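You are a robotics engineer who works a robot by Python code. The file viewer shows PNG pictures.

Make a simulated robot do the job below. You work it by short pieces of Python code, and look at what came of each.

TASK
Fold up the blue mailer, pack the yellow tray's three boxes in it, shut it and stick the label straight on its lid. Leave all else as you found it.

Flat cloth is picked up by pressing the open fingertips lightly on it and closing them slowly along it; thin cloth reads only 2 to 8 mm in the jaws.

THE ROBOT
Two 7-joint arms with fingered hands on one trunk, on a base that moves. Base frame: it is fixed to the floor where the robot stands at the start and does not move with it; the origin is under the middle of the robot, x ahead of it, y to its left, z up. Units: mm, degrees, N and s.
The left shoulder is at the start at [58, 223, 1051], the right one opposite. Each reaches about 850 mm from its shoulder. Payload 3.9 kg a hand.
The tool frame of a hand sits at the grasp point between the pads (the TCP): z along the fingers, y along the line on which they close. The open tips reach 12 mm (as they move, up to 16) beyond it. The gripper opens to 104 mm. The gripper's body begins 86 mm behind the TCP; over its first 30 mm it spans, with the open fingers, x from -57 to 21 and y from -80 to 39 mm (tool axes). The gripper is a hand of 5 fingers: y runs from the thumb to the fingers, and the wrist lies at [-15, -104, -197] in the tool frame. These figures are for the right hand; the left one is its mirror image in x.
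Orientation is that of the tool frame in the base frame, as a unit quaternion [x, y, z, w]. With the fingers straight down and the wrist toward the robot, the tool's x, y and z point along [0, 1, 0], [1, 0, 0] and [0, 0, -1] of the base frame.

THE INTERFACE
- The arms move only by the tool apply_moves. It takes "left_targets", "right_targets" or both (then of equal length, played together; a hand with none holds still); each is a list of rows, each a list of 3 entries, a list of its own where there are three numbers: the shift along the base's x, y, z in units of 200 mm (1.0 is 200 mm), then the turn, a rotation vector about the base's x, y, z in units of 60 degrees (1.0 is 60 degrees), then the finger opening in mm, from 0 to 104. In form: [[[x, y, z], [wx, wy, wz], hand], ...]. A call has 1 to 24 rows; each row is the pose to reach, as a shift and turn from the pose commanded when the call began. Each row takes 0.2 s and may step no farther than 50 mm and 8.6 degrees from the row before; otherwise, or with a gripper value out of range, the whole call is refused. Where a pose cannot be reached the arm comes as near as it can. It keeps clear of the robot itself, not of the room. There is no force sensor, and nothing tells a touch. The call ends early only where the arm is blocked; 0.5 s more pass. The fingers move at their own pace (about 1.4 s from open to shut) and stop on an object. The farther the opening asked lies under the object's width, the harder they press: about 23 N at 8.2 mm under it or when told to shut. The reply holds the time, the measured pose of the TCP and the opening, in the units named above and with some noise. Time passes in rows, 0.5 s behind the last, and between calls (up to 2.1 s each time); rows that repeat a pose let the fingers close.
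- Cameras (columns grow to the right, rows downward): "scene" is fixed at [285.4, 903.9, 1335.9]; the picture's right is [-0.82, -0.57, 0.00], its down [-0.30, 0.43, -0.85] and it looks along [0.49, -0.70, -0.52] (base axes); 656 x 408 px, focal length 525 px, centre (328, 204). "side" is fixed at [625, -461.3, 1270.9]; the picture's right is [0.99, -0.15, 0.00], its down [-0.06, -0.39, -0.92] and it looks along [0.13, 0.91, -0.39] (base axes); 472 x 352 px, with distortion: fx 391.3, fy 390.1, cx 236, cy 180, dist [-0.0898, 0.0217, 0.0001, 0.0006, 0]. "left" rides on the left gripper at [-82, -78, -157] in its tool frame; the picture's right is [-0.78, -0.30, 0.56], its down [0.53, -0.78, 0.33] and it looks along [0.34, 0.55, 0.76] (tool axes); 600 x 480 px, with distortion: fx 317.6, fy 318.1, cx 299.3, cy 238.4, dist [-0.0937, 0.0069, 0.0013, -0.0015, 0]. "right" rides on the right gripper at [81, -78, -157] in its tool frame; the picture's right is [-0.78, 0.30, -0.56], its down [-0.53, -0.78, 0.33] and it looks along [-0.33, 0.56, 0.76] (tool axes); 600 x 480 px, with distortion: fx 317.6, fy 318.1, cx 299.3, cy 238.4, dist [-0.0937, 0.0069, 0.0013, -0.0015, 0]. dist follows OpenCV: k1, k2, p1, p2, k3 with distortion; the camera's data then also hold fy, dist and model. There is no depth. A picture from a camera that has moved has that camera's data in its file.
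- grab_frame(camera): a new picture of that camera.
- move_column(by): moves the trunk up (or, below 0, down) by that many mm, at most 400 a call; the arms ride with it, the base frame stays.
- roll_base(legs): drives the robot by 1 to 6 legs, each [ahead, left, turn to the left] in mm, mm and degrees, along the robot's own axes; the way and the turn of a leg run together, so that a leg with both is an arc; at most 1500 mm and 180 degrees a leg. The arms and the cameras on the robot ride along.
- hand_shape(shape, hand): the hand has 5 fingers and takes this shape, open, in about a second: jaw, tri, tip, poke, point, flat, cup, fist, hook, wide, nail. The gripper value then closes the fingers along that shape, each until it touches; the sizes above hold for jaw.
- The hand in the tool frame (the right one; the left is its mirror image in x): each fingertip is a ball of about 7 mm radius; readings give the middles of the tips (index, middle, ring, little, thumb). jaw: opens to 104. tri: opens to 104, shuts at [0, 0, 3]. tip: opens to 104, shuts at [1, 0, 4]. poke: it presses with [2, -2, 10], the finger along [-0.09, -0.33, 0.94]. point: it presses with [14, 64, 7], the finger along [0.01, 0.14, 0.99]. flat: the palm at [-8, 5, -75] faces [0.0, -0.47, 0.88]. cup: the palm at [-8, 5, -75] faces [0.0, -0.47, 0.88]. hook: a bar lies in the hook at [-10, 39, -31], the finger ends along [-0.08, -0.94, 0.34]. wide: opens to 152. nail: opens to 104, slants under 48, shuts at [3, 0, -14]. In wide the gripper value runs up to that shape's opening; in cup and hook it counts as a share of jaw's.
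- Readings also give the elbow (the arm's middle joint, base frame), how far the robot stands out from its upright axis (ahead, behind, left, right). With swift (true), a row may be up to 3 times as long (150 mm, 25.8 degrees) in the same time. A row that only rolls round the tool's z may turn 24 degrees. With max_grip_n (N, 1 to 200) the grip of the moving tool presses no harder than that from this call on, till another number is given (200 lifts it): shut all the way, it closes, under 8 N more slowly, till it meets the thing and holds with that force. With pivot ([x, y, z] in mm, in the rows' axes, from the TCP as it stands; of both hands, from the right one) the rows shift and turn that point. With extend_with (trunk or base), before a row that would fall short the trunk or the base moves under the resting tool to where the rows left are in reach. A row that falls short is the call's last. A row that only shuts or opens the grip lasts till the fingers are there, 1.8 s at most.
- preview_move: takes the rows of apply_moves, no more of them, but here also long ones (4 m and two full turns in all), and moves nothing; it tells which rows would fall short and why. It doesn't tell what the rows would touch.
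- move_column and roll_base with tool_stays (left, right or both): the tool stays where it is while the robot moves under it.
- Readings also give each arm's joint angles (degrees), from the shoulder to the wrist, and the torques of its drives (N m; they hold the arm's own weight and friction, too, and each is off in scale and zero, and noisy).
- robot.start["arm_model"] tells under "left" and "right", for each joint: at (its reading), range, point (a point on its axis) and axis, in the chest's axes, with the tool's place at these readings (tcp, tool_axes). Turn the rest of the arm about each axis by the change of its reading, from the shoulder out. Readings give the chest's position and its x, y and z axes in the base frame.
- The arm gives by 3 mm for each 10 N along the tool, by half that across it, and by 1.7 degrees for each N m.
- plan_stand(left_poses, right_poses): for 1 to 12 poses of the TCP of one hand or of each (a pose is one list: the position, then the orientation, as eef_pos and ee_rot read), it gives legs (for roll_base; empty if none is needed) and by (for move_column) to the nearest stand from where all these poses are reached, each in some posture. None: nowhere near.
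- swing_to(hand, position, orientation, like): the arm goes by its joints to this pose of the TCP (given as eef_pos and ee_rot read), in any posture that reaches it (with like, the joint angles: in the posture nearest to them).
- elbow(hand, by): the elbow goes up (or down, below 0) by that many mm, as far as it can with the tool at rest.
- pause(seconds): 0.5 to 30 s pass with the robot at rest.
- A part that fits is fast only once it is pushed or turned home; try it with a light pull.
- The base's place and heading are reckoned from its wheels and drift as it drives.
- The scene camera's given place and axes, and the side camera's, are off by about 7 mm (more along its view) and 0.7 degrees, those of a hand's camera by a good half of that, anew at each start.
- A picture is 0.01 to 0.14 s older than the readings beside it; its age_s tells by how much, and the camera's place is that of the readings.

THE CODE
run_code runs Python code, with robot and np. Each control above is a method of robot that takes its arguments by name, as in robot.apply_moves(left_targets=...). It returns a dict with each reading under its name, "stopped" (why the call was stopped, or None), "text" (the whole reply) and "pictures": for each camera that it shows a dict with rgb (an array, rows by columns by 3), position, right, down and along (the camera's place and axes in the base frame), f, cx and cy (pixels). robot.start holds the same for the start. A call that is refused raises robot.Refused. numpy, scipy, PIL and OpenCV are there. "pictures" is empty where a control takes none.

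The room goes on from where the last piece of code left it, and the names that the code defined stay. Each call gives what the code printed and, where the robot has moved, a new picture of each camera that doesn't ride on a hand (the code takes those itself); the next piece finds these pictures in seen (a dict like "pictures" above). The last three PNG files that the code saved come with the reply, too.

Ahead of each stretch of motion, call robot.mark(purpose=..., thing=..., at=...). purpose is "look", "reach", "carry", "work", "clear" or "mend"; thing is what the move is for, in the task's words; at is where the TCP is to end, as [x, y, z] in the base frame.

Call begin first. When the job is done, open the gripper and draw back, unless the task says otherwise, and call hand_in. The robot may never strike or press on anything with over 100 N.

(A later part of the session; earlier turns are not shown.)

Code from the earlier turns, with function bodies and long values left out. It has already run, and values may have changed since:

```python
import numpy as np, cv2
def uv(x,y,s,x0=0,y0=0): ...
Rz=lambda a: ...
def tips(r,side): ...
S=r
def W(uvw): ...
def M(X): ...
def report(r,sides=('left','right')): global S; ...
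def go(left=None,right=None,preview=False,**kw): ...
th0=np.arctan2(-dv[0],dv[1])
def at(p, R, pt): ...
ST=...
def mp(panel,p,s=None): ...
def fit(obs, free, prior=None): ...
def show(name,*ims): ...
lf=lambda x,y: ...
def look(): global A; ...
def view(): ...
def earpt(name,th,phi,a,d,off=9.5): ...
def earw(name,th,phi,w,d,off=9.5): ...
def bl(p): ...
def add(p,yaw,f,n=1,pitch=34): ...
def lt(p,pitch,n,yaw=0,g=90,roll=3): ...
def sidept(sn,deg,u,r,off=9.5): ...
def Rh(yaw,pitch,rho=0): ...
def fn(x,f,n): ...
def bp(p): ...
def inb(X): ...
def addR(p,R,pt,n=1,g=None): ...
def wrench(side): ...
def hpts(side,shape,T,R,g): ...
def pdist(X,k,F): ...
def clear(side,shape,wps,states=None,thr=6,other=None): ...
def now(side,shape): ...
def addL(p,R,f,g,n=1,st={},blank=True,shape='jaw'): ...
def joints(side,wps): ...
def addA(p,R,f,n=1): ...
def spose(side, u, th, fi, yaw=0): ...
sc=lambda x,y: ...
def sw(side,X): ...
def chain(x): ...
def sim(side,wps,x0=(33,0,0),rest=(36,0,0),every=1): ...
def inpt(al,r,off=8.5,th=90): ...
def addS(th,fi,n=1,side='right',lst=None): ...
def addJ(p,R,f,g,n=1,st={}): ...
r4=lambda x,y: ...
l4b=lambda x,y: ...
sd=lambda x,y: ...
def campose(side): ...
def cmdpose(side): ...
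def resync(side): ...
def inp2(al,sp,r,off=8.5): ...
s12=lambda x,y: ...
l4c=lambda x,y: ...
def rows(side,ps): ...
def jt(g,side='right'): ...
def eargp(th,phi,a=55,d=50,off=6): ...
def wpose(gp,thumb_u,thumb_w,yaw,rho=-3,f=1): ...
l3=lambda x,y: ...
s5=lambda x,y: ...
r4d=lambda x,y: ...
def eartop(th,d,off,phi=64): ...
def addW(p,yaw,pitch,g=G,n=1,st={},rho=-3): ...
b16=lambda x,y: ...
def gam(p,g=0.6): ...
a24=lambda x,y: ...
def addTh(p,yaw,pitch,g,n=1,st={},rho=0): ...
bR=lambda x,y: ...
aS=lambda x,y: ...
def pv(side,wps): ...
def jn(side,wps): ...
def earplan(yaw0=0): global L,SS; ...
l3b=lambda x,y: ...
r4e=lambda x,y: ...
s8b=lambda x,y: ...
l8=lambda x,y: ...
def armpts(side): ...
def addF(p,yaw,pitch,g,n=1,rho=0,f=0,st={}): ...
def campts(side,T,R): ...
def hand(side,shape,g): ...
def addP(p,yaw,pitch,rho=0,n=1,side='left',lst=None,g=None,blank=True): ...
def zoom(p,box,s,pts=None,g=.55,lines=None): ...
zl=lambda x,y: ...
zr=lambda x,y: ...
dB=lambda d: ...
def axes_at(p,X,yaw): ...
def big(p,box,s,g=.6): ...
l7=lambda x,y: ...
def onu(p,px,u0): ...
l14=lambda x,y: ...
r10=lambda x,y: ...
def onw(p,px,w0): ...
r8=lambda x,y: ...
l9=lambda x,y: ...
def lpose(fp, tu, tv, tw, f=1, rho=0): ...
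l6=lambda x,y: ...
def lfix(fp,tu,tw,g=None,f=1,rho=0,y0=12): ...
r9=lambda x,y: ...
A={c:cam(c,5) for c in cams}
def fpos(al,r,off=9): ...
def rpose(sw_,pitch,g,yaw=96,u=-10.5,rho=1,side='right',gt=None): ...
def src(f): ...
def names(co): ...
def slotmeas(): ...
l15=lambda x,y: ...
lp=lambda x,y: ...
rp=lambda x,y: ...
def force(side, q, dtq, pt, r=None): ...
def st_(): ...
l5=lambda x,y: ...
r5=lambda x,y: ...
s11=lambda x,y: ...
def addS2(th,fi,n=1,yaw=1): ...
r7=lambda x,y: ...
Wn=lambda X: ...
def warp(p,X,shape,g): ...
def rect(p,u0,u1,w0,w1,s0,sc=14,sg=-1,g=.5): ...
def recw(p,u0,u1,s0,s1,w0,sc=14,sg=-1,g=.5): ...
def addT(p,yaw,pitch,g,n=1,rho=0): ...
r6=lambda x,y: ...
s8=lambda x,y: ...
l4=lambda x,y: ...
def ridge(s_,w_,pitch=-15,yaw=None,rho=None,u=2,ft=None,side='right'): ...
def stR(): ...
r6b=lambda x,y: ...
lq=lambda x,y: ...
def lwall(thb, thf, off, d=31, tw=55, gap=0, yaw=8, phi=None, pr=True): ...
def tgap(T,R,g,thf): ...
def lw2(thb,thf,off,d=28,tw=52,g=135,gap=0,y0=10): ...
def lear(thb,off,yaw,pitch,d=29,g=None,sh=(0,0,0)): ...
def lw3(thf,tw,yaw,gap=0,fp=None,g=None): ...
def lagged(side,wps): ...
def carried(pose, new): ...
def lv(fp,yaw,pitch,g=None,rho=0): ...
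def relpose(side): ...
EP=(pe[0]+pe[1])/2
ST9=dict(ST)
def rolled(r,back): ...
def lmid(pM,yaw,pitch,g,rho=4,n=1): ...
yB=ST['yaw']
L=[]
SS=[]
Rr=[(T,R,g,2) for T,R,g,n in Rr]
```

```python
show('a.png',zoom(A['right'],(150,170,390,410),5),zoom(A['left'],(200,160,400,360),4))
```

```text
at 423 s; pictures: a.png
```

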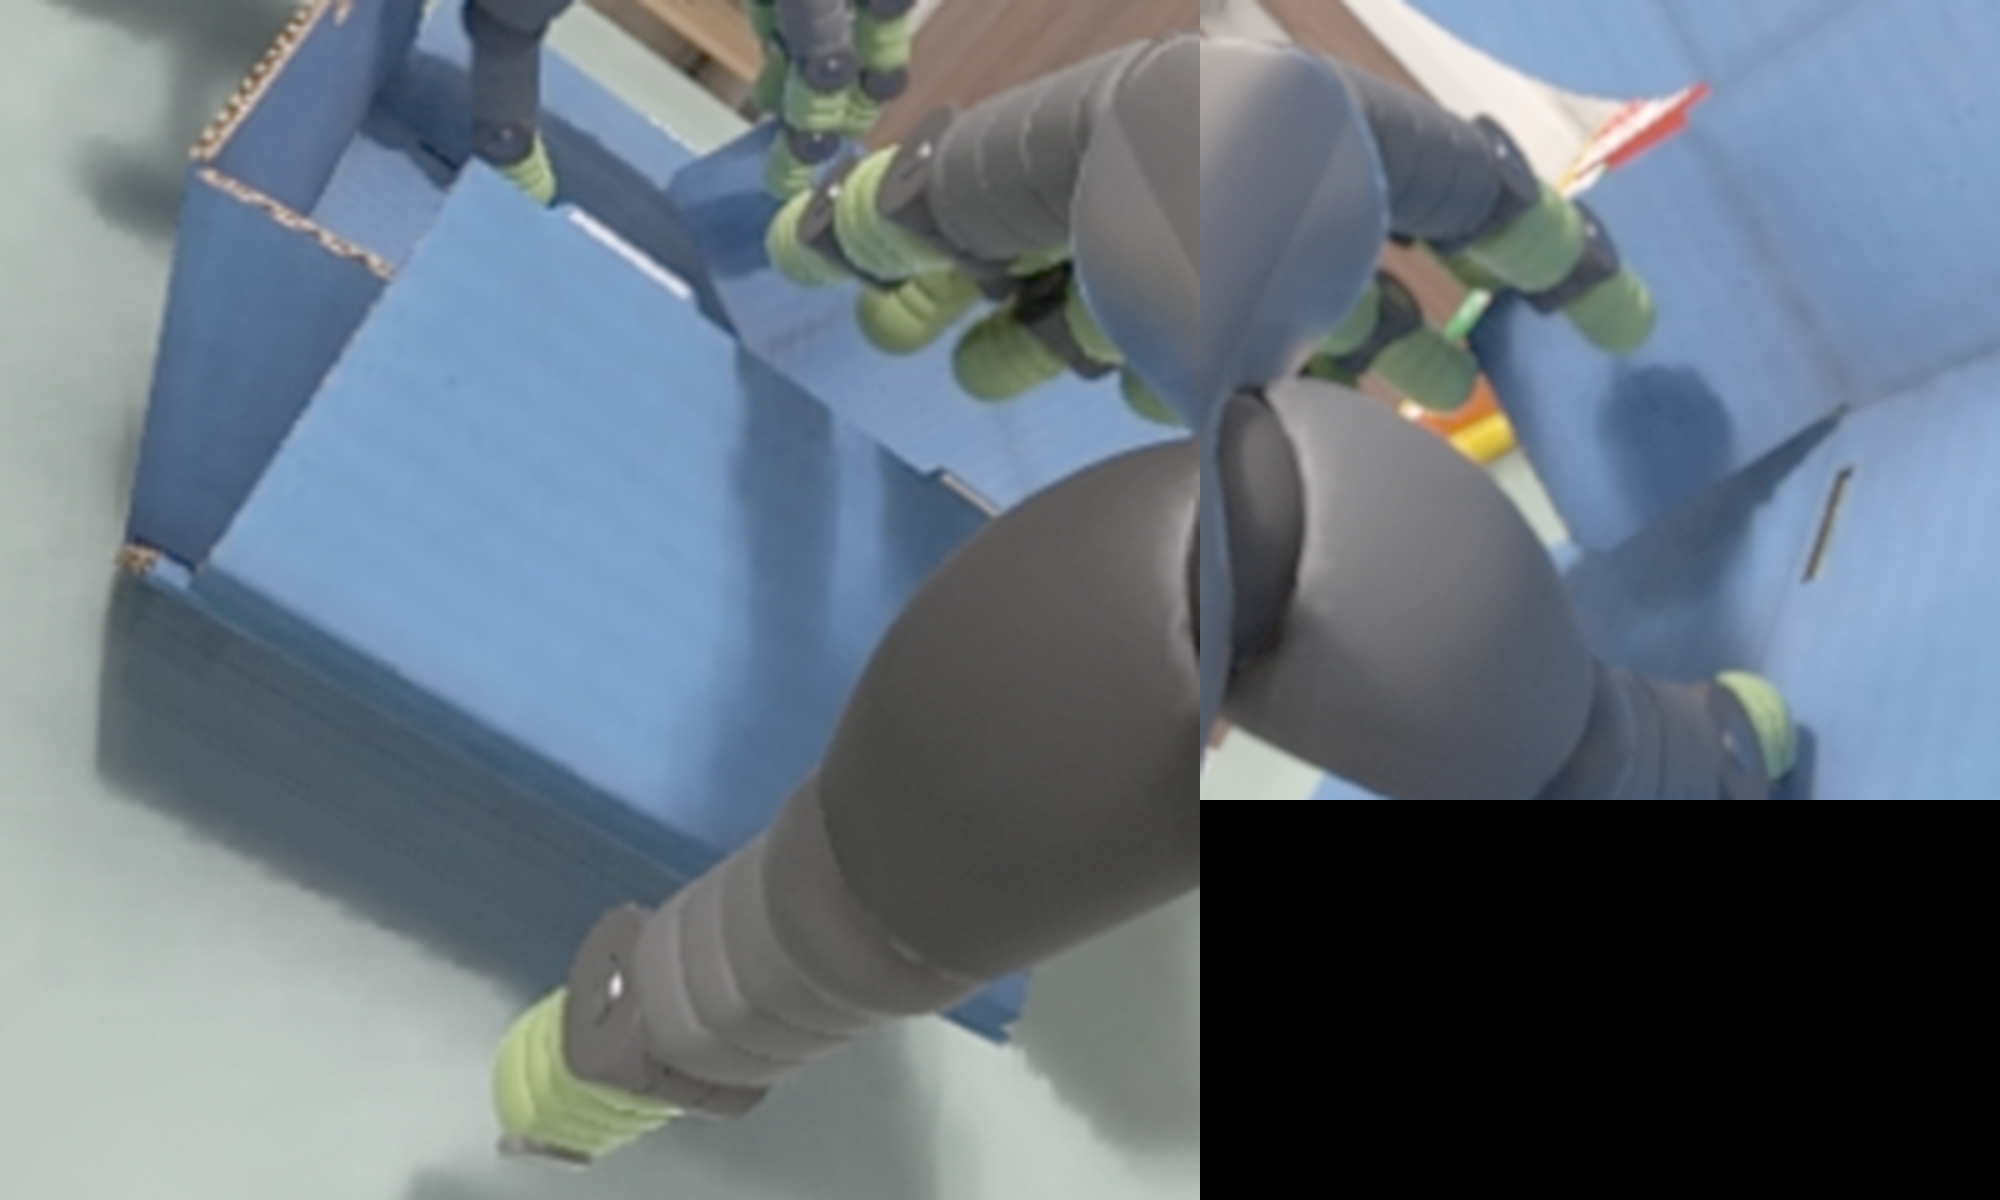

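```python
P=A['left']; Rc=A['right']; Sc=A['scene']; Sd=A['side']
r5=lambda x,y:np.array(uv(x,y,5,150,170)); l4=lambda x,y:np.array(uv(x-1200,y,4,200,160))
obs=[(Sc,a24(123,657),'inL',(60,248)),(Sc,a24(287,741),'inL',(-60,248)),(Sc,a24(118,322),'dustL',(236,155.3)),
(P,l4(1850,468),'base',(49,101.8)),(P,l4(1808,581),'base',(21,101.8)),(P,b16(366,190),'dustL',(236,155.3)),(P,l4(1578,550),'earLB',(71,165,0)),(P,l4(1480,325),'earLB',(116.5,166.7,-1)),
(Rc,r5(120,560),'outR',(-68,-176,-1)),(Rc,r5(1005,1042),'outR',(68,-176,-2)),(Rc,r5(213,555),'inR',(-64,-183,-2)),(Rc,r5(473,158),'inR',(-60,-248,-2)),(Rc,r5(197,160),'front',(-134,-104.5,-1)),(Rc,r5(390,273),'earRF',(-130.5,-133,-1))]
ST.update(earLB=65)
fit(obs[:-1],['u','v','yaw','front','back','outR','inR','earLB']); yB=ST['yaw']; view()
print(chain((ST['outR'],ST['spR'],ST['inR'])).round(1))
```

```text
{'u': 38.5, 'v': -4.3, 'yaw': -3.6, 'front': 71.6, 'back': 68.5, 'outR': 39.7, 'inR': 52.7, 'earLB': 62.6} res [[-0.2, -0.5], [-2.1, 1.1], [-1.0, -0.9], [0.3, 0.9], [1.4, 1.5], [4.0, 0.1], [6.6, 1.2], [-2.1, 3.3], [4.4, 1.7], [-2.0, 2.7], [0.0, -4.7], [-0.0, -0.2], [-0.1, 0.3]]
[[  0.    0. ]
 [-53.1  44.1]
 [-52.4  51. ]
 [  3.9  85.5]]
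at 423 s; pictures: a.png, b.png
```

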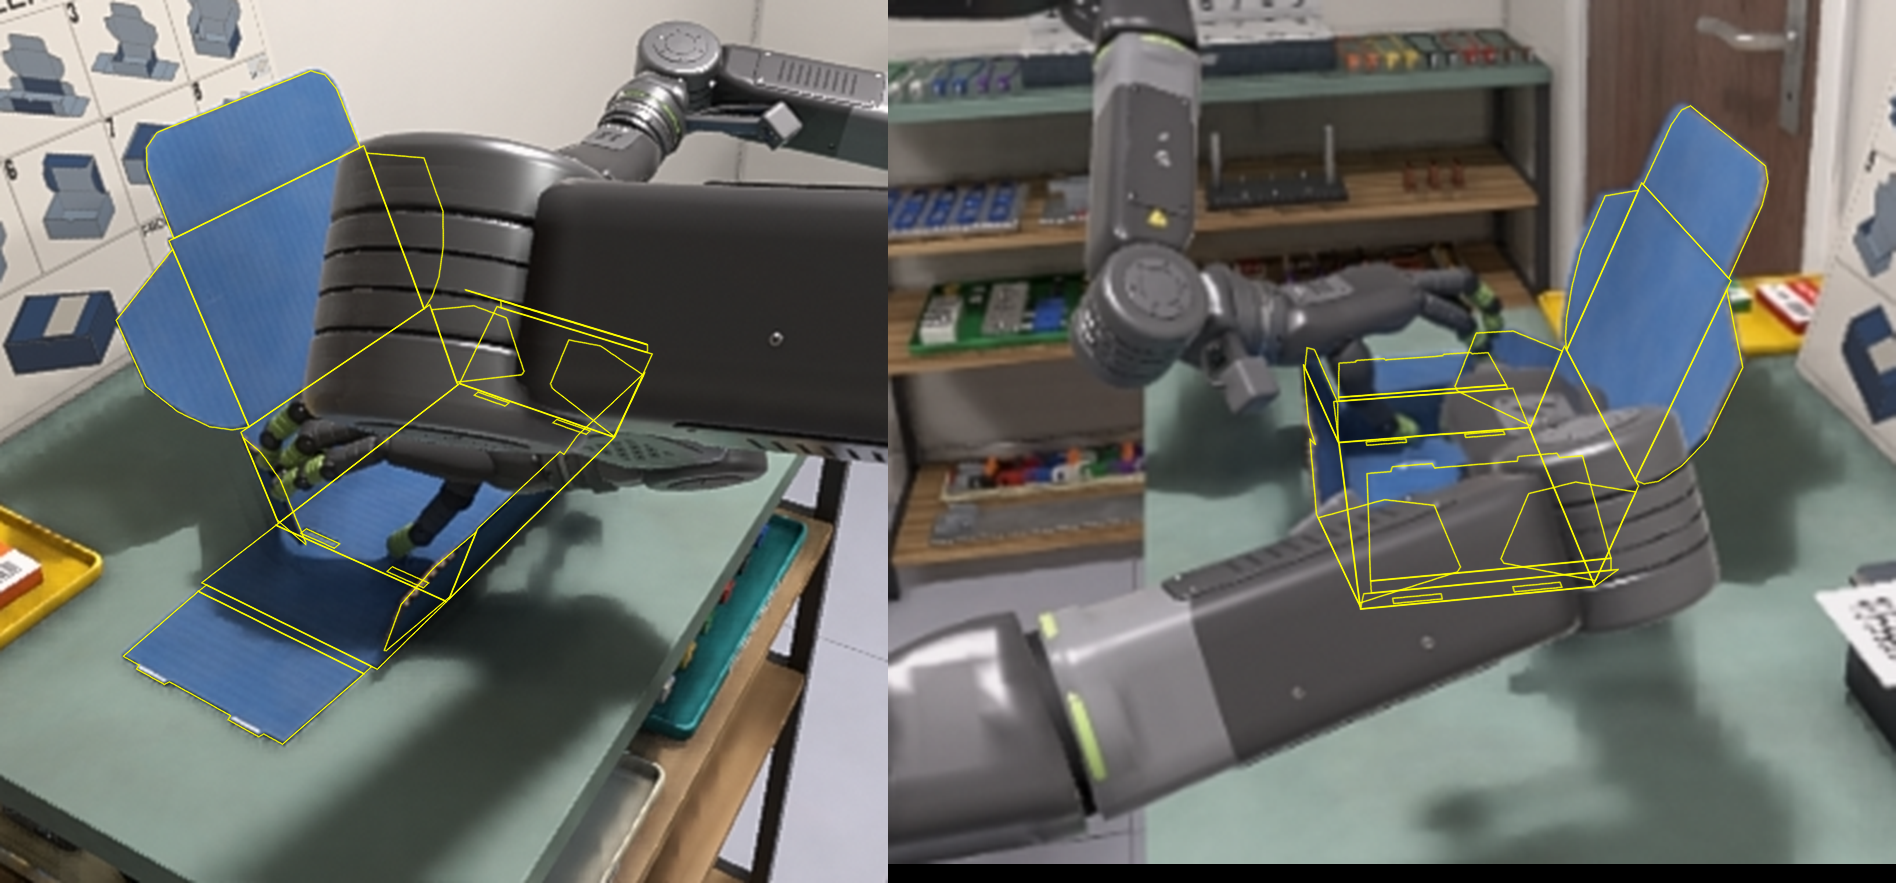

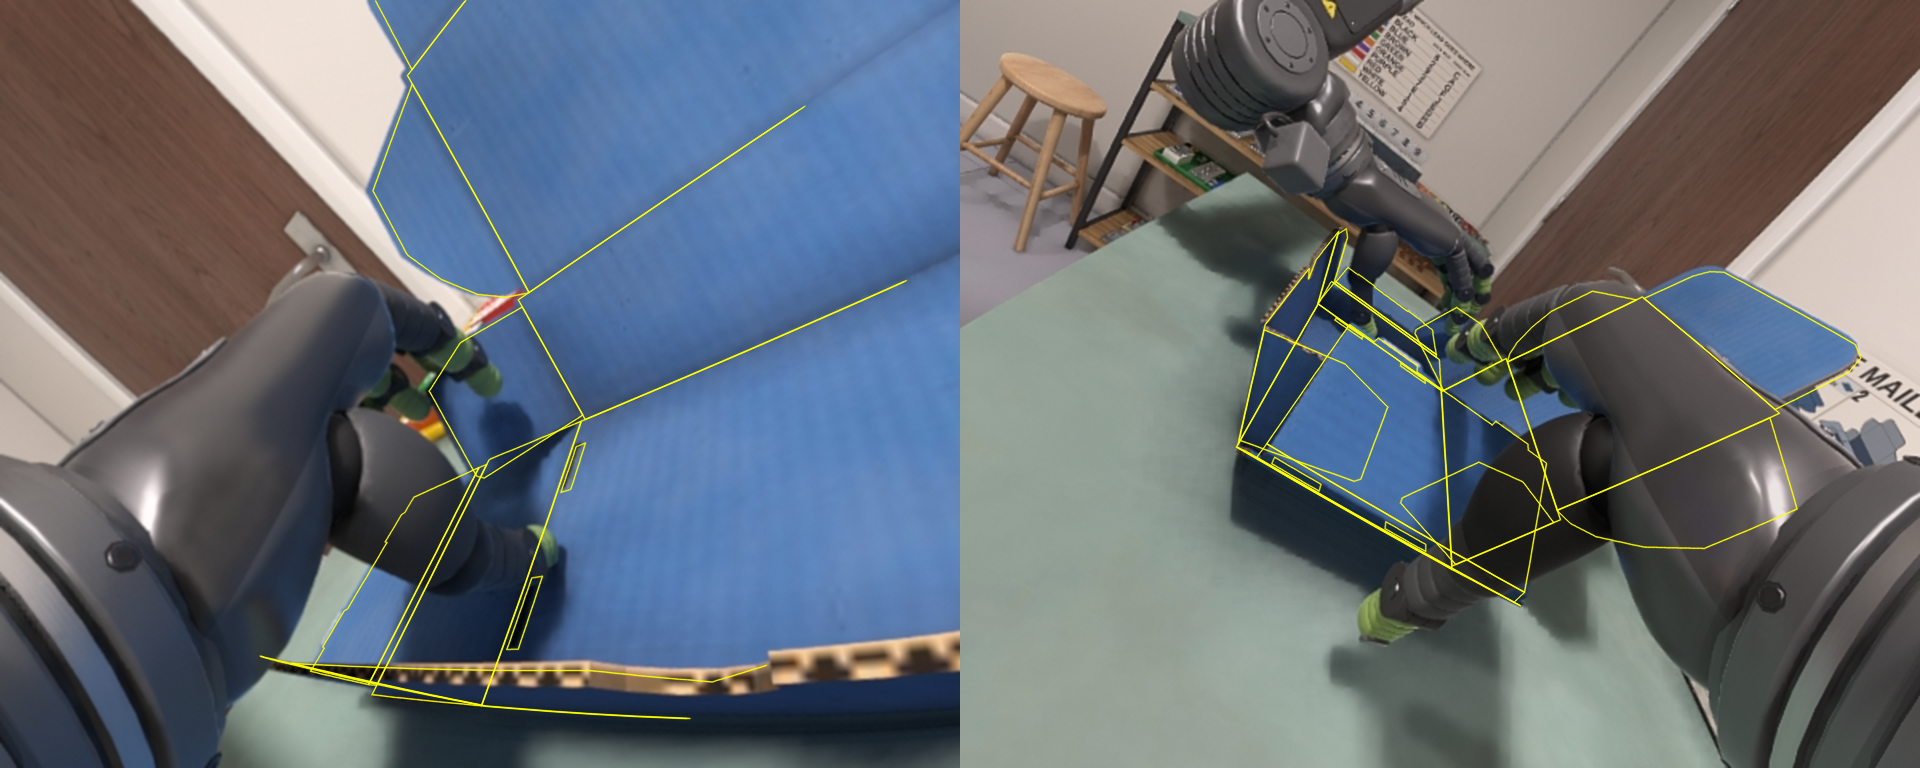

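```python
U=-6;Rr=[];SS=[]
for th,fi,o in[((-76,37),(10,104),40),((-64,35),(17,102),40),((-54,43),(30,101),50),((-44.5,50),(42,99),60),((-33.5,55),(48,97),70),((-22,57),(50,95),80),((-12,57),(50,92),88)]:
    addS2(th,fi,1); SS.append(dict(outR=o,end=1))
clear('right','jaw',Rr,SS,thr=10,other=armpts('left'))
go(right=Rr,preview=True)
```

```text
94.0 [[9.3, 105.7], [10.2, 105.0], [8.8, 108.8], [-76.0, 38.0]]
90.1 [[16.3, 103.7], [17.2, 103.0], [15.6, 106.7], [-64.0, 36.0]]
87.1 [[29.4, 102.7], [30.2, 102.0], [29.0, 105.8], [-54.0, 44.0]]
84.4 [[41.5, 100.7], [42.2, 100.0], [41.3, 104.0], [-44.5, 51.0]]
76.7 [[47.5, 98.7], [48.2, 98.0], [47.5, 102.0], [-33.5, 56.0]]
66.4 [[49.6, 96.6], [50.2, 96.0], [49.4, 100.0], [-22.0, 58.0]]
56.2 [[49.6, 93.5], [50.2, 93.0], [49.3, 97.0], [-12.0, 58.0]]
0 wp 0 {}
1 wp 1 {'outR': (5.1, 't2'), 'spR': (5.4, 't2')}
2 wp 2 {'outR': (4.0, 't2'), 'spR': (4.1, 't2')}
3 wp 3 {'outR': (3.8, 't2'), 'spR': (4.1, 't2')}
4 wp 4 {'outR': (3.2, 't2'), 'spR': (4.2, 't2')}
5 wp 5 {'outR': (2.3, 't2'), 'spR': (5.3, 't2')}
6 wp 6 {'earRF': (8.1, 't2'), 'outR': (0.5, 't2'), 'spR': (6.1, 't2')}
7 rows: every row is in reach
right fingertips at the last pose, as now bent (base frame): [[693.0, 285.0, 927.0], [710.0, 285.0, 925.0], [726.0, 285.0, 929.0], [742.0, 274.0, 945.0], [703.0, 184.0, 869.0]]
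at 423 s; pictures: scene, side
```

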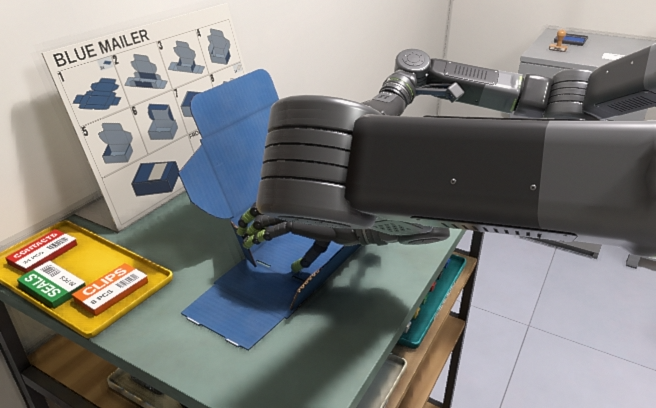

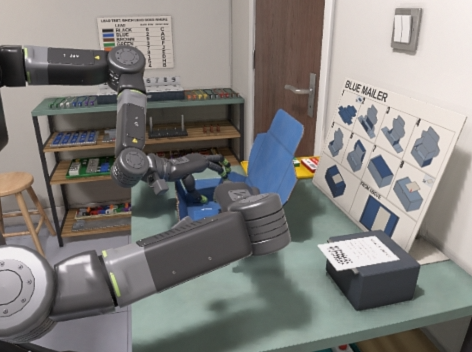

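```python
U=-6;Rr=[];SS=[]
for th,fi,o,n in[((-75,34),(10,103),40,1),((-60,31),(18,100),40,2),((-50.5,39),(31,100),50,1),((-41.5,47),(42,99),60,1),((-31.5,52.5),(48,97),70,1),((-21,55),(50,95),80,2),((-12.5,56),(50,92),88,2)]:
    addS2(th,fi,n); SS.append(dict(outR=o,end=1))
robot.mark(purpose='work',thing='blue mailer right side wall',at=[float(x) for x in W(Rr[-1][0])])
go(right=Rr); look()
print(sw('right',M(tips(S,'right'))).round(1))
```

```text
94.5 [[9.3, 104.7], [10.2, 104.0], [8.7, 107.7], [-75.0, 35.0]]
89.1 [[17.3, 101.6], [18.2, 101.0], [16.5, 104.6], [-60.0, 32.0]]
86.8 [[30.4, 101.7], [31.2, 101.0], [29.8, 104.8], [-50.5, 40.0]]
83.4 [[41.5, 100.7], [42.2, 100.0], [41.1, 103.9], [-41.5, 48.0]]
76.1 [[47.5, 98.6], [48.2, 98.0], [47.3, 102.0], [-31.5, 53.5]]
66.5 [[49.6, 96.6], [50.2, 96.0], [49.3, 100.0], [-21.0, 56.0]]
57.1 [[49.6, 93.5], [50.2, 93.0], [49.3, 96.9], [-12.5, 57.0]]
left tcp [44.78 94.81 43.11] err [-2.6   2.68 15.67] 2.5deg g 96.6 q [  89.   13. -127.  103.   15. -100.  129.] tq [5.88, -3.22, 1.36, 0.78, 1.52, 4.48, -0.29]
   tips [[87.3, 101.1, 70.4], [76.8, 115.5, 65.7], [74.5, 132.2, 74.3], [61.2, 142.3, 86.9], [7.7, 84.4, 11.4]]
right tcp [ 23.92 -94.1   78.71] err [-2.52 -0.91  1.69] 0.3deg g 72.6 q [ 48.  33. -40.  76. 112. -70. -72.] tq [14.7, 3.93, 4.78, 5.3, 1.01, 0.58, -0.01]
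   tips [[21.2, -52.2, 98.4], [36.1, -57.5, 96.3], [52.8, -60.6, 99.6], [66.3, -68.7, 108.0], [21.7, -126.4, 54.9]]
  >> right joints allow a turn about the tool's z of: [220.0, -110.0]
[[ 58.1  99.4]
 [ 53.7  97.3]
 [ 51.7 100.6]
 [ 44.4 109. ]
 [-15.9  55.9]]
at 428 s; pictures: scene, side, a.png, b.png
```

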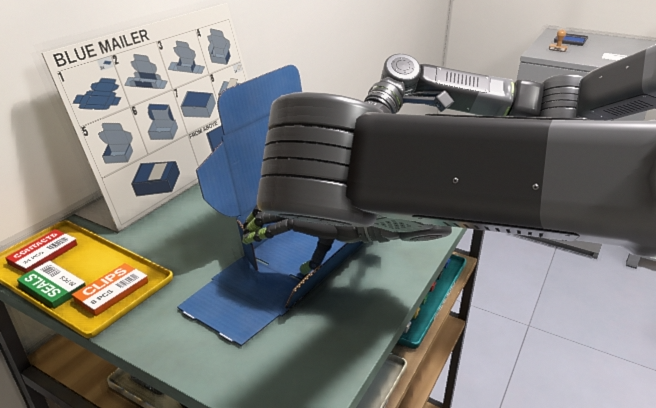

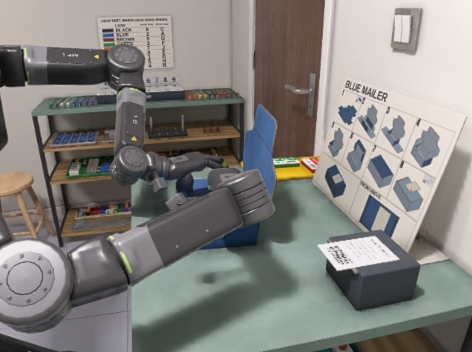

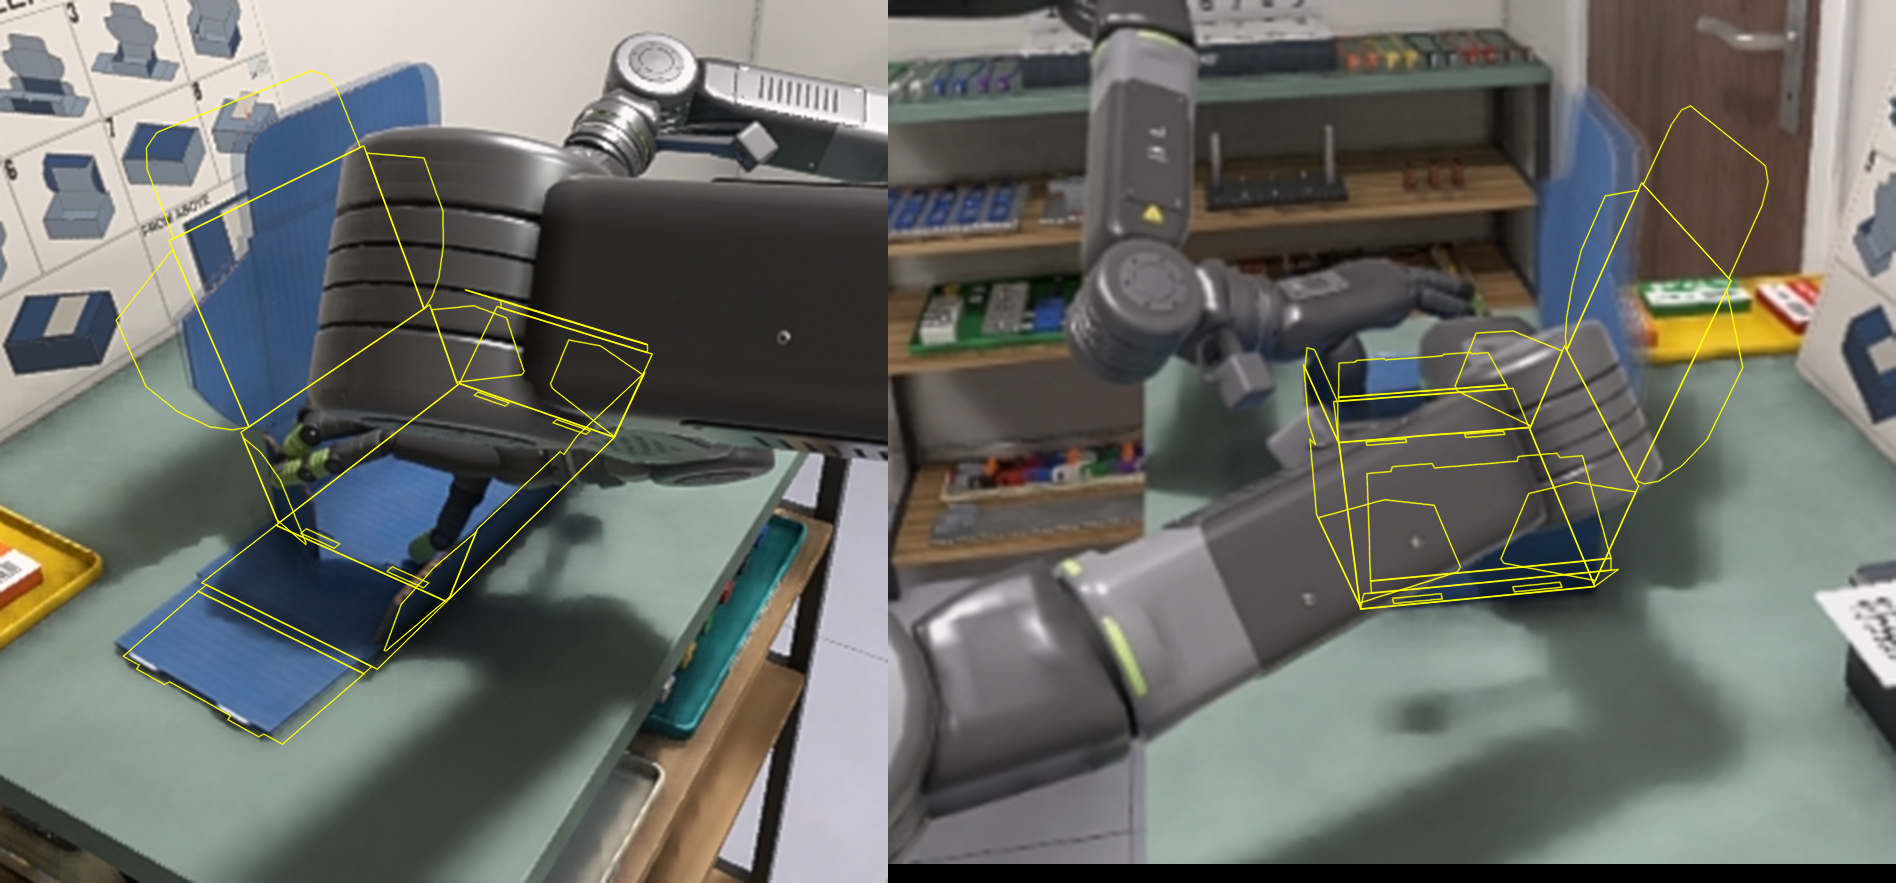

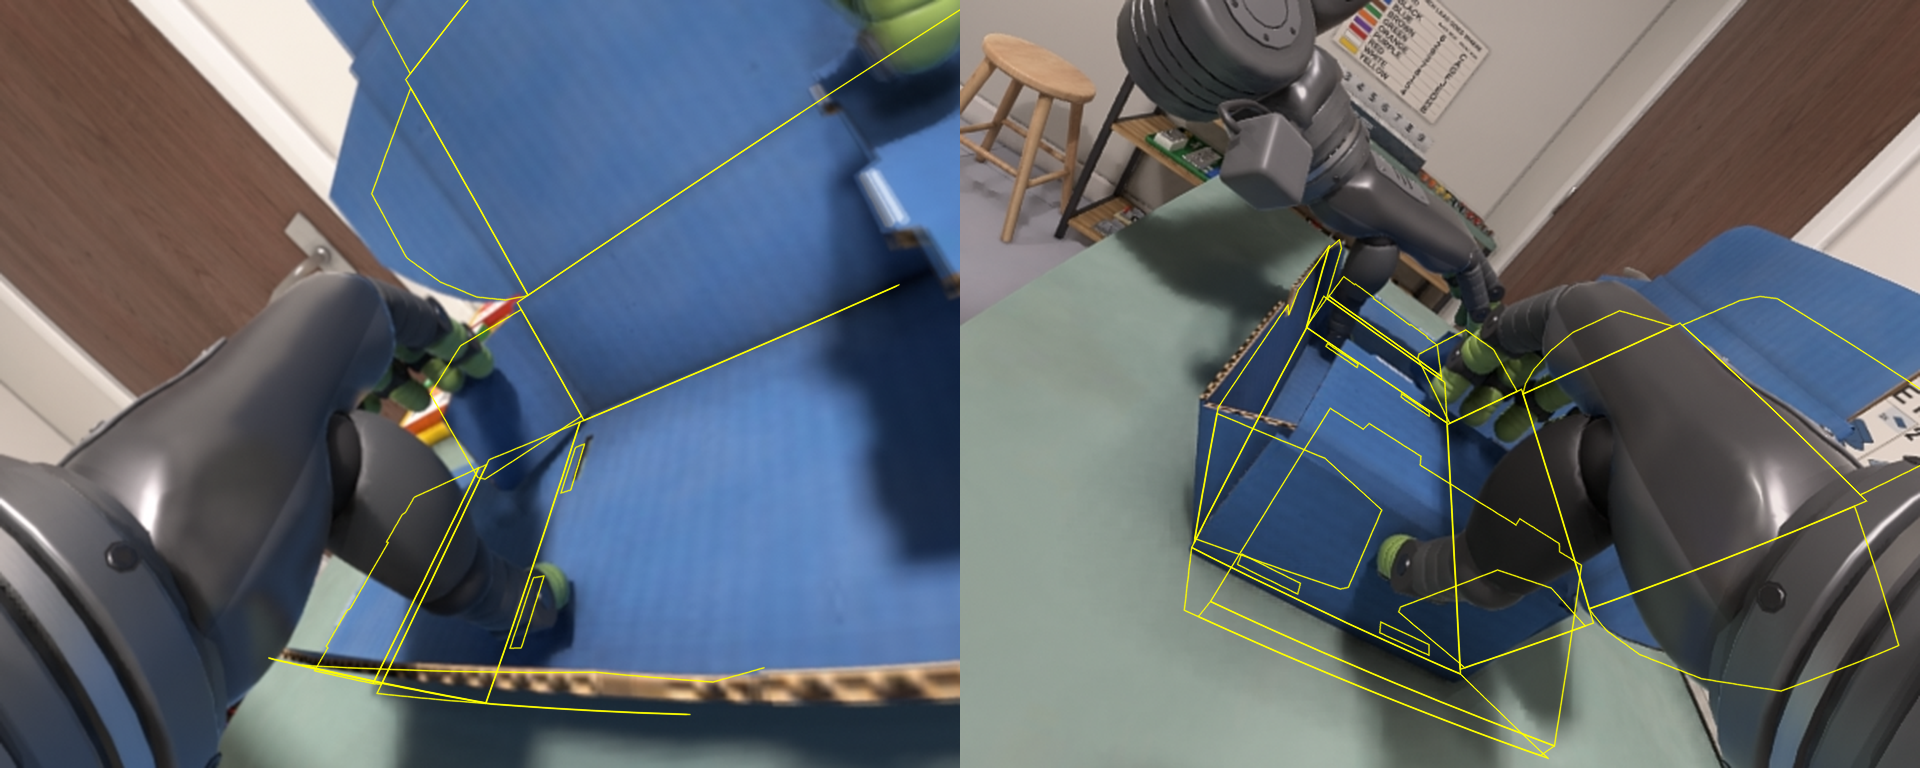

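```python
report(robot.pause(seconds=0.5)); look()
print(np.round(S['left_fingertips'],1).tolist()); print(np.round(S['right_fingertips'],1).tolist())
print(inb(M(tips(S,'left'))).round(1)); print(sw('right',M(tips(S,'right'))).round(1))
```

```text
left tcp [45.31 91.65 38.71] err [-2.07 -0.47 11.27] 1.1deg g 100.6 q [  89.   13. -127.  103.   15.  -99.  128.] tq [8.09, -1.43, 1.59, 1.4, 1.44, 3.01, -0.29]
   tips [[88.0, 97.7, 62.7], [82.6, 114.0, 66.1], [76.1, 128.7, 69.2], [63.2, 139.0, 82.0], [10.1, 81.9, 10.2]]
right tcp [ 24.88 -93.48  78.71] err [-1.56 -0.29  1.69] 0.3deg g 57.4 q [ 48.  33. -40.  76. 112. -70. -72.] tq [15.9, 3.98, 5.1, 5.64, 1.13, 0.61, 0.07]
   tips [[20.6, -61.9, 93.4], [37.3, -62.2, 93.7], [54.6, -64.1, 96.7], [68.2, -69.1, 109.9], [23.7, -124.7, 55.4]]
[[-6.1, 48.7, 5.1], [11.2, 50.0, 3.2], [27.4, 50.0, 0.6], [42.0, 49.7, -14.4], [0.0, -46.3, 1.8]]
[[5.6, 34.5, 3.6], [-11.1, 34.9, 3.6], [-28.5, 35.4, 0.5], [-42.4, 38.5, -13.0], [-0.1, -38.8, 3.8]]
[[ 43.  104.9  62.7]
 [ 36.6 120.8  66.1]
 [ 29.2 135.1  69.2]
 [ 15.7 144.6  82. ]
 [-33.8  84.3  10.2]]
[[ 48.4  94.4]
 [ 49.1  94.7]
 [ 48.3  97.7]
 [ 44.2 110.9]
 [-14.1  56.4]]
at 428 s; pictures: scene, side, a.png, b.png
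```

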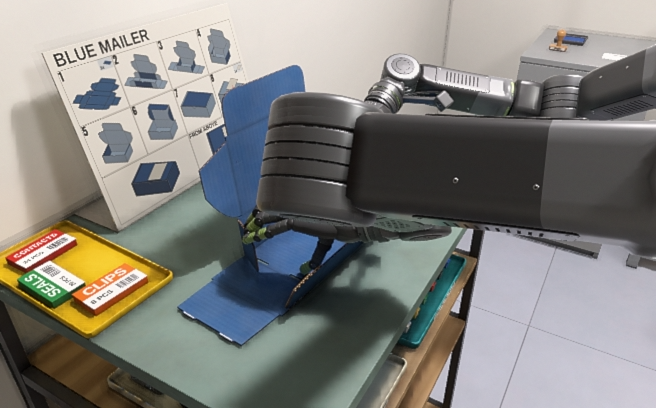

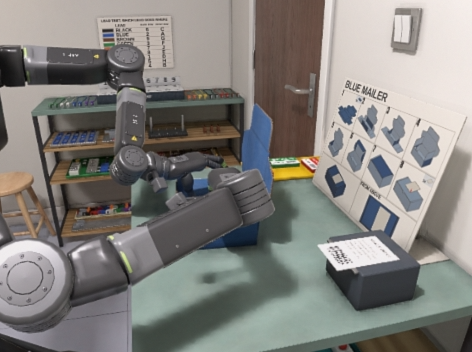

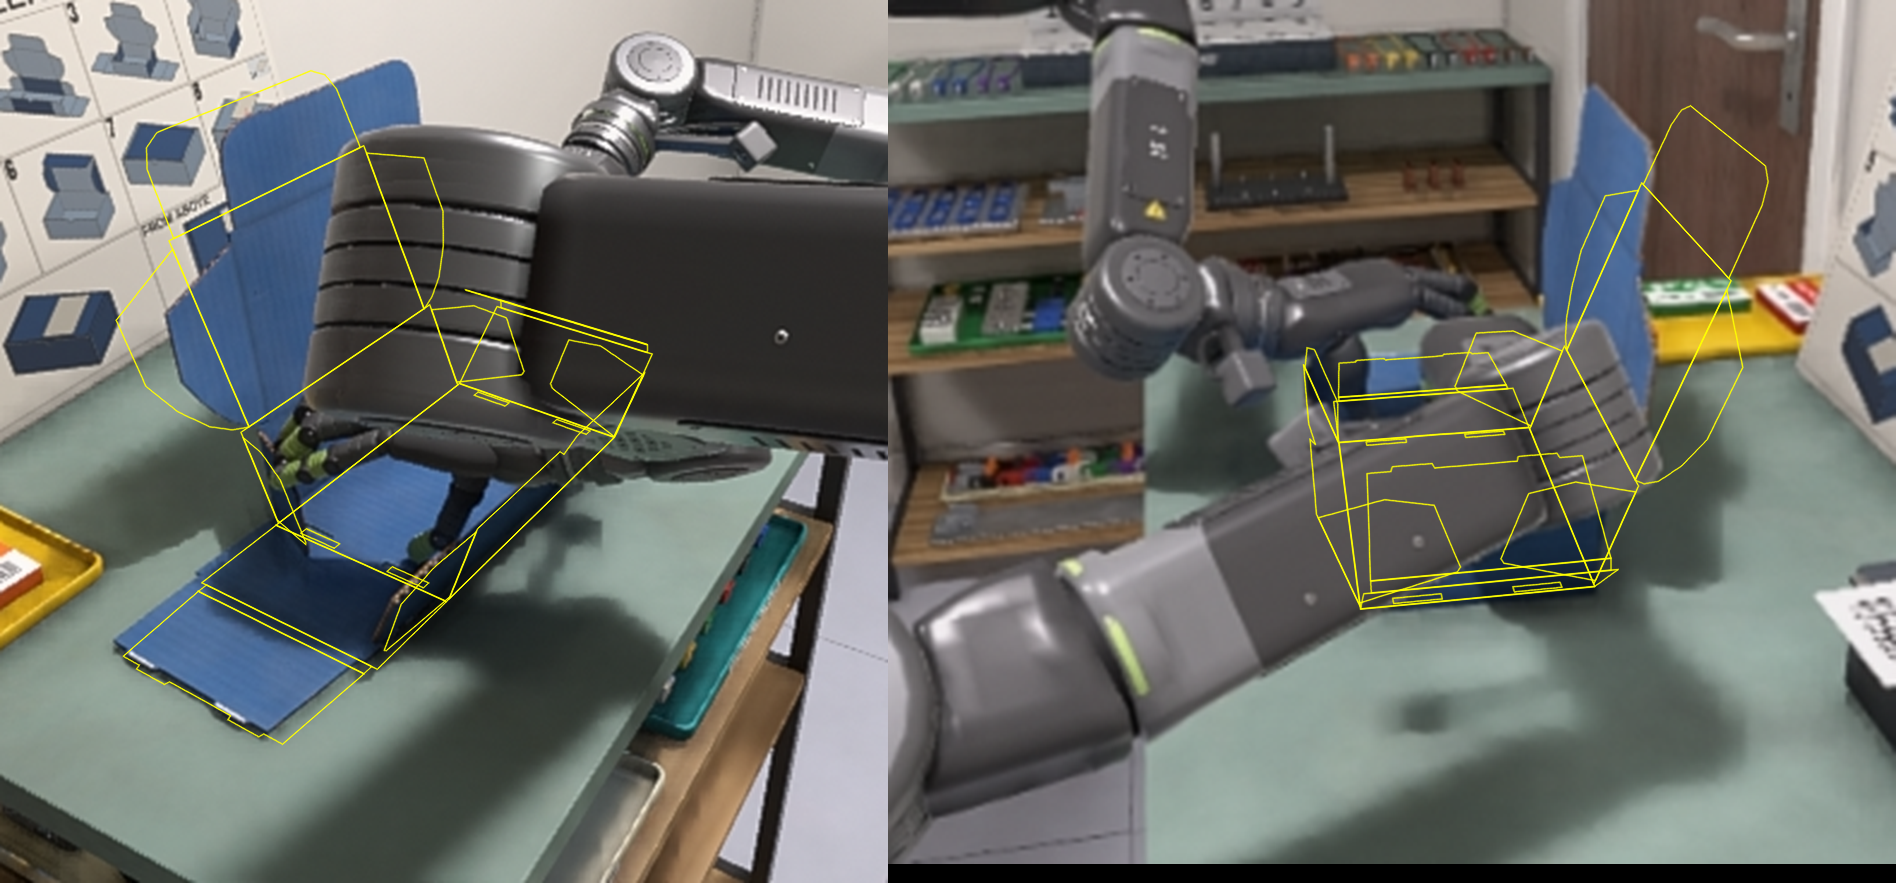

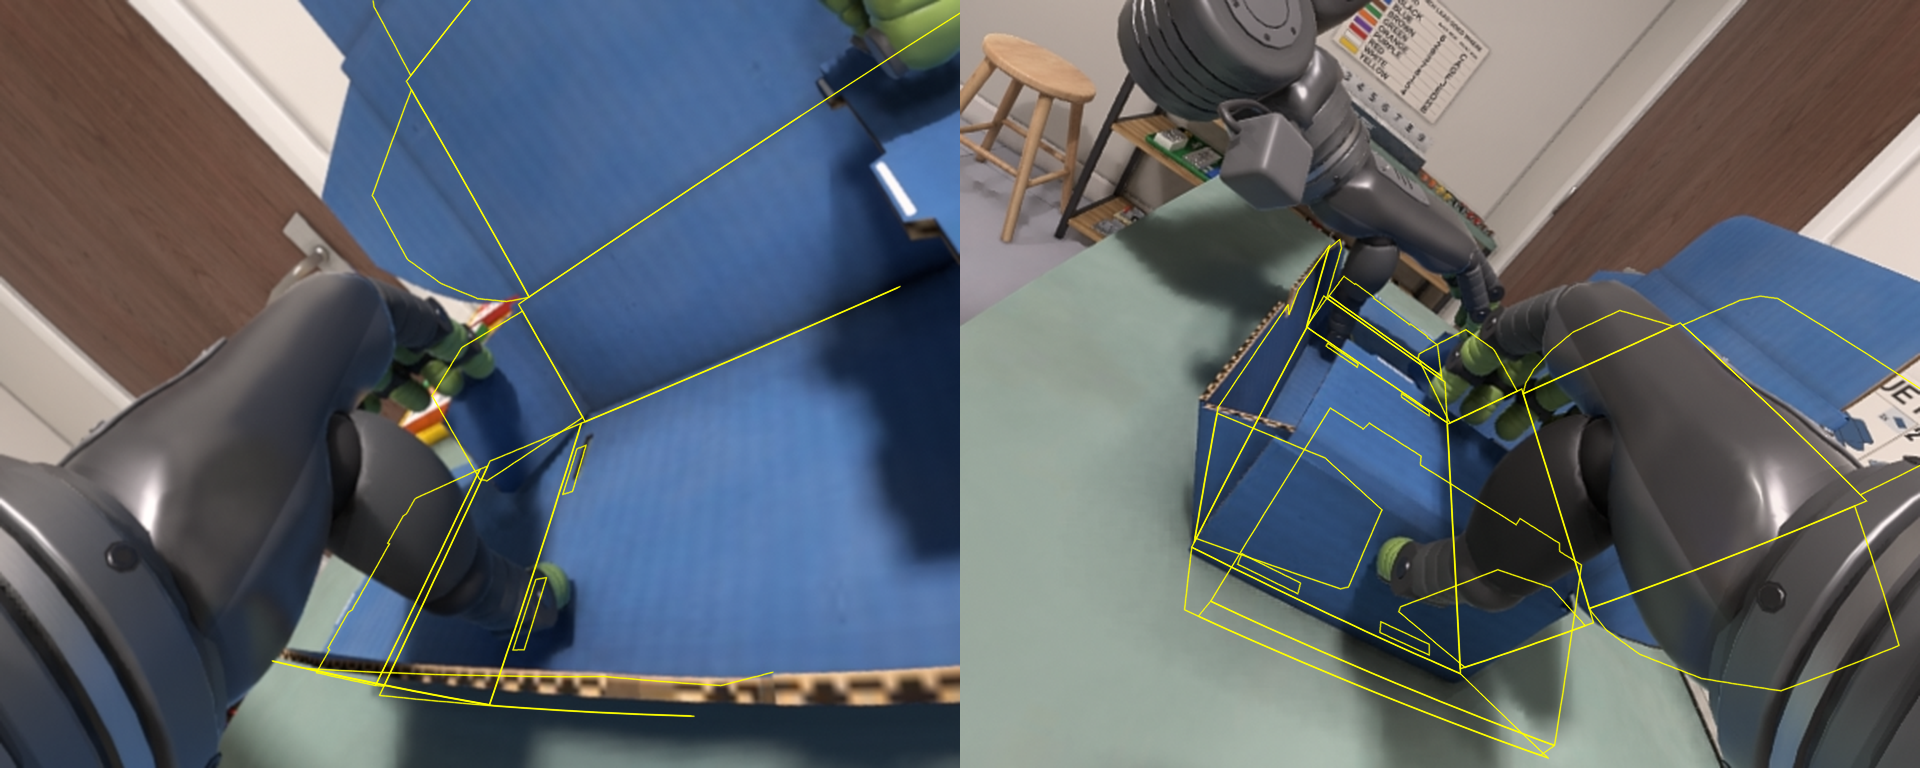

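```python
show('a.png',zoom(A['right'],(130,190,400,440),4),zoom(A['left'],(200,160,400,360),4))
```

```text
at 428 s; pictures: a.png
```

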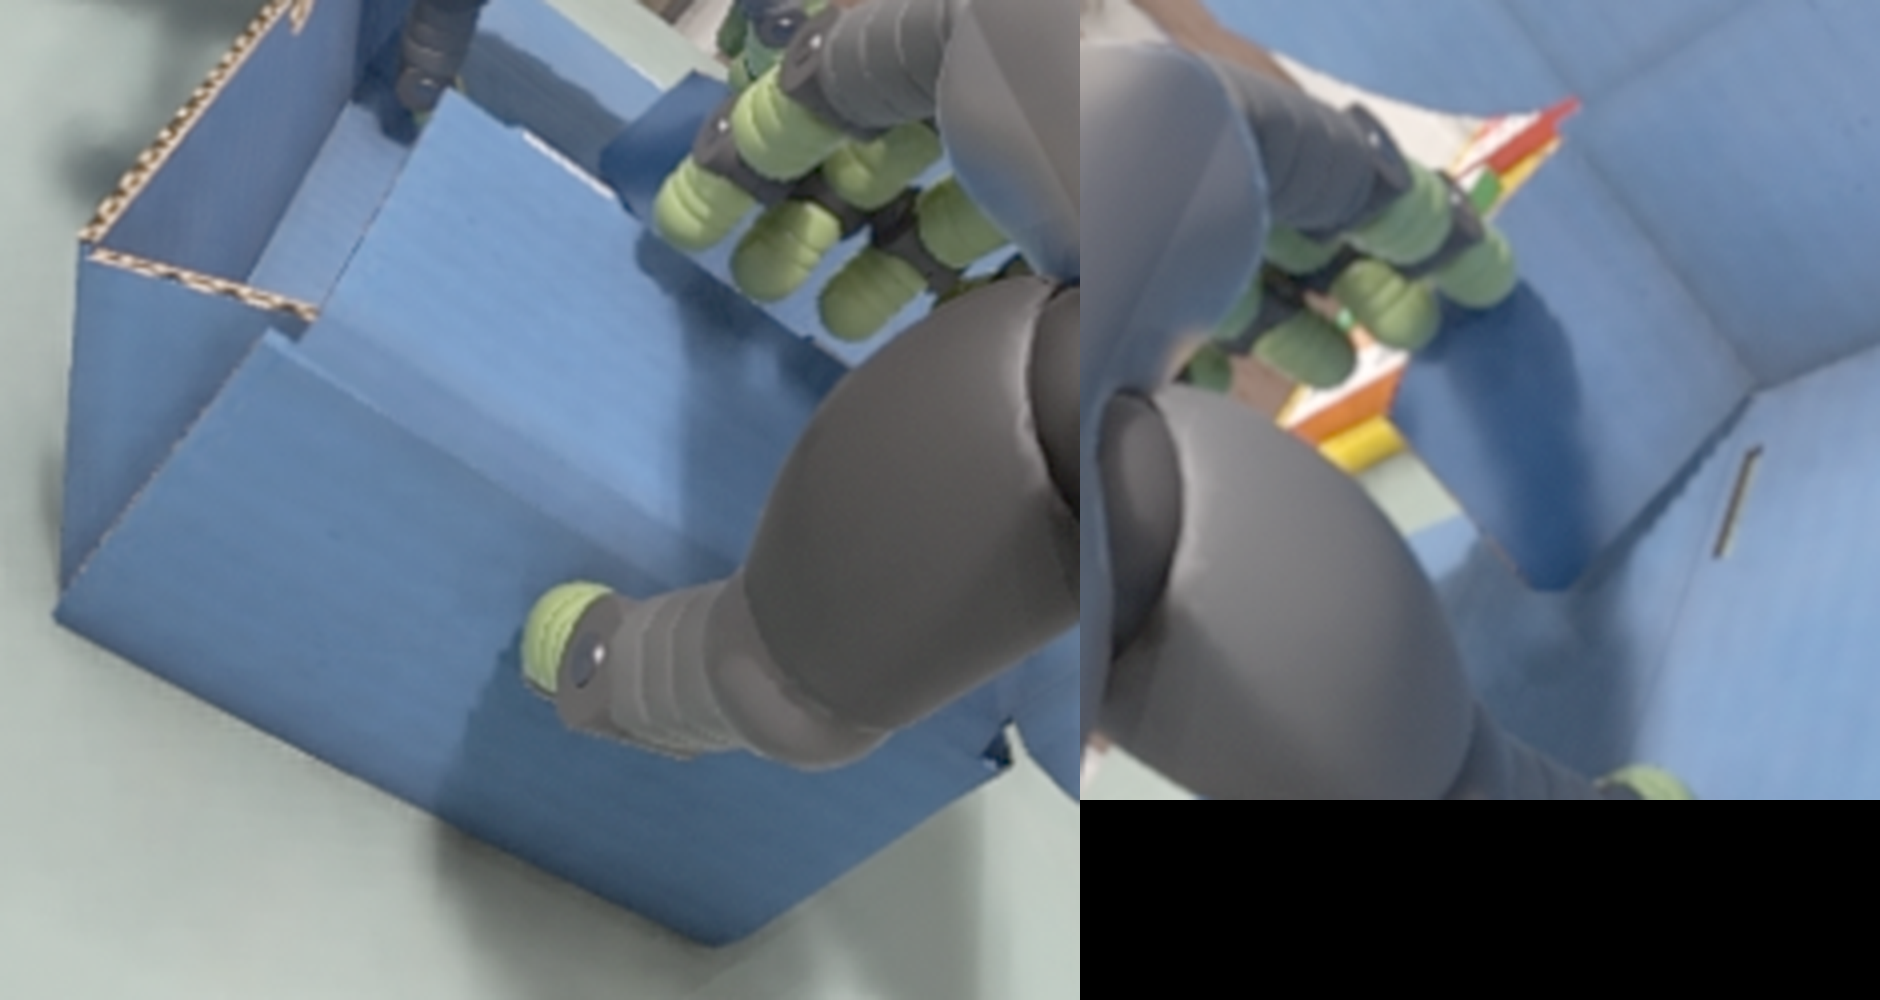

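```python
P=A['left']; Rc=A['right']; Sc=A['scene']; Sd=A['side']
r4=lambda x,y:np.array(uv(x,y,4,130,190)); l4=lambda x,y:np.array(uv(x-1080,y,4,200,160))
obs=[(Sc,a24(114,643),'inL',(60,248)),(Sc,a24(268,732),'inL',(-60,248)),(Sc,a24(166,312),'dustL',(236,155.3)),
(P,l4(1755,449),'base',(49,101.8)),(P,l4(1720,555),'base',(21,101.8)),(P,b16(323,196),'dustL',(192.7,155.3)),(P,l4(1550,590),'earLB',(71.5,165.5,0)),(P,l4(1392,410),'earLB',(116.5,166.7,-1)),
(Rc,r4(55,615),'outR',(-68,-107,-2)),(Rc,r4(722,945),'outR',(68,-107,-2)),(Rc,r4(272,330),'outR',(-68,-176,-1)),(Rc,r4(1010,770),'outR',(68,-176,-2)),(Rc,r4(325,315),'inR',(-64,-183,-2)),(Rc,r4(452,88),'inR',(-60,-248,-2)),(Rc,r4(88,240),'front',(-134,-104.5,-1)),(P,b16(823,92),'inR',(60,-248,-1))]
ST.update(outR=84,spR=40,inR=55,back=84,earRF=88,earRB=88)
fit(obs,['u','v','yaw','front','back','outR','spR','inR','earLB']); yB=ST['yaw']; view()
print(chain((ST['outR'],ST['spR'],ST['inR'])).round(1)); print(inb(M(tips(S,'left'))).round(1)); print(sw('right',M(tips(S,'right'))).round(1))
```

```text
{'u': 41.7, 'v': -6.6, 'yaw': -5.6, 'front': 68.1, 'back': 84.2, 'outR': 88.3, 'spR': 104.9, 'inR': -18.2, 'earLB': 61.0} res [[-0.1, 0.1], [-1.4, 0.8], [-1.3, 1.2], [0.4, -0.9], [0.0, 0.7], [35.8, 41.5], [0.2, -0.1], [-0.5, 1.8], [-0.8, -0.2], [2.0, 2.7], [0.5, 0.0], [-0.7, 2.5], [-1.9, -0.7], [-1.1, 4.1], [-0.0, 0.0], [-3.2, -0.5]]
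[[ 0.   0. ]
 [-2.  69. ]
 [ 4.8 67.4]
 [70.5 73.1]]
[[ 35.9 108.3  62.7]
 [ 28.9 123.9  66.1]
 [ 21.  138.   69.2]
 [  7.2 147.   82. ]
 [-40.1  85.   10.2]]
[[ 49.9  94.4]
 [ 51.2  94.7]
 [ 51.   97.7]
 [ 47.4 110.9]
 [-12.3  56.4]]
at 428 s; pictures: a.png, b.png
```

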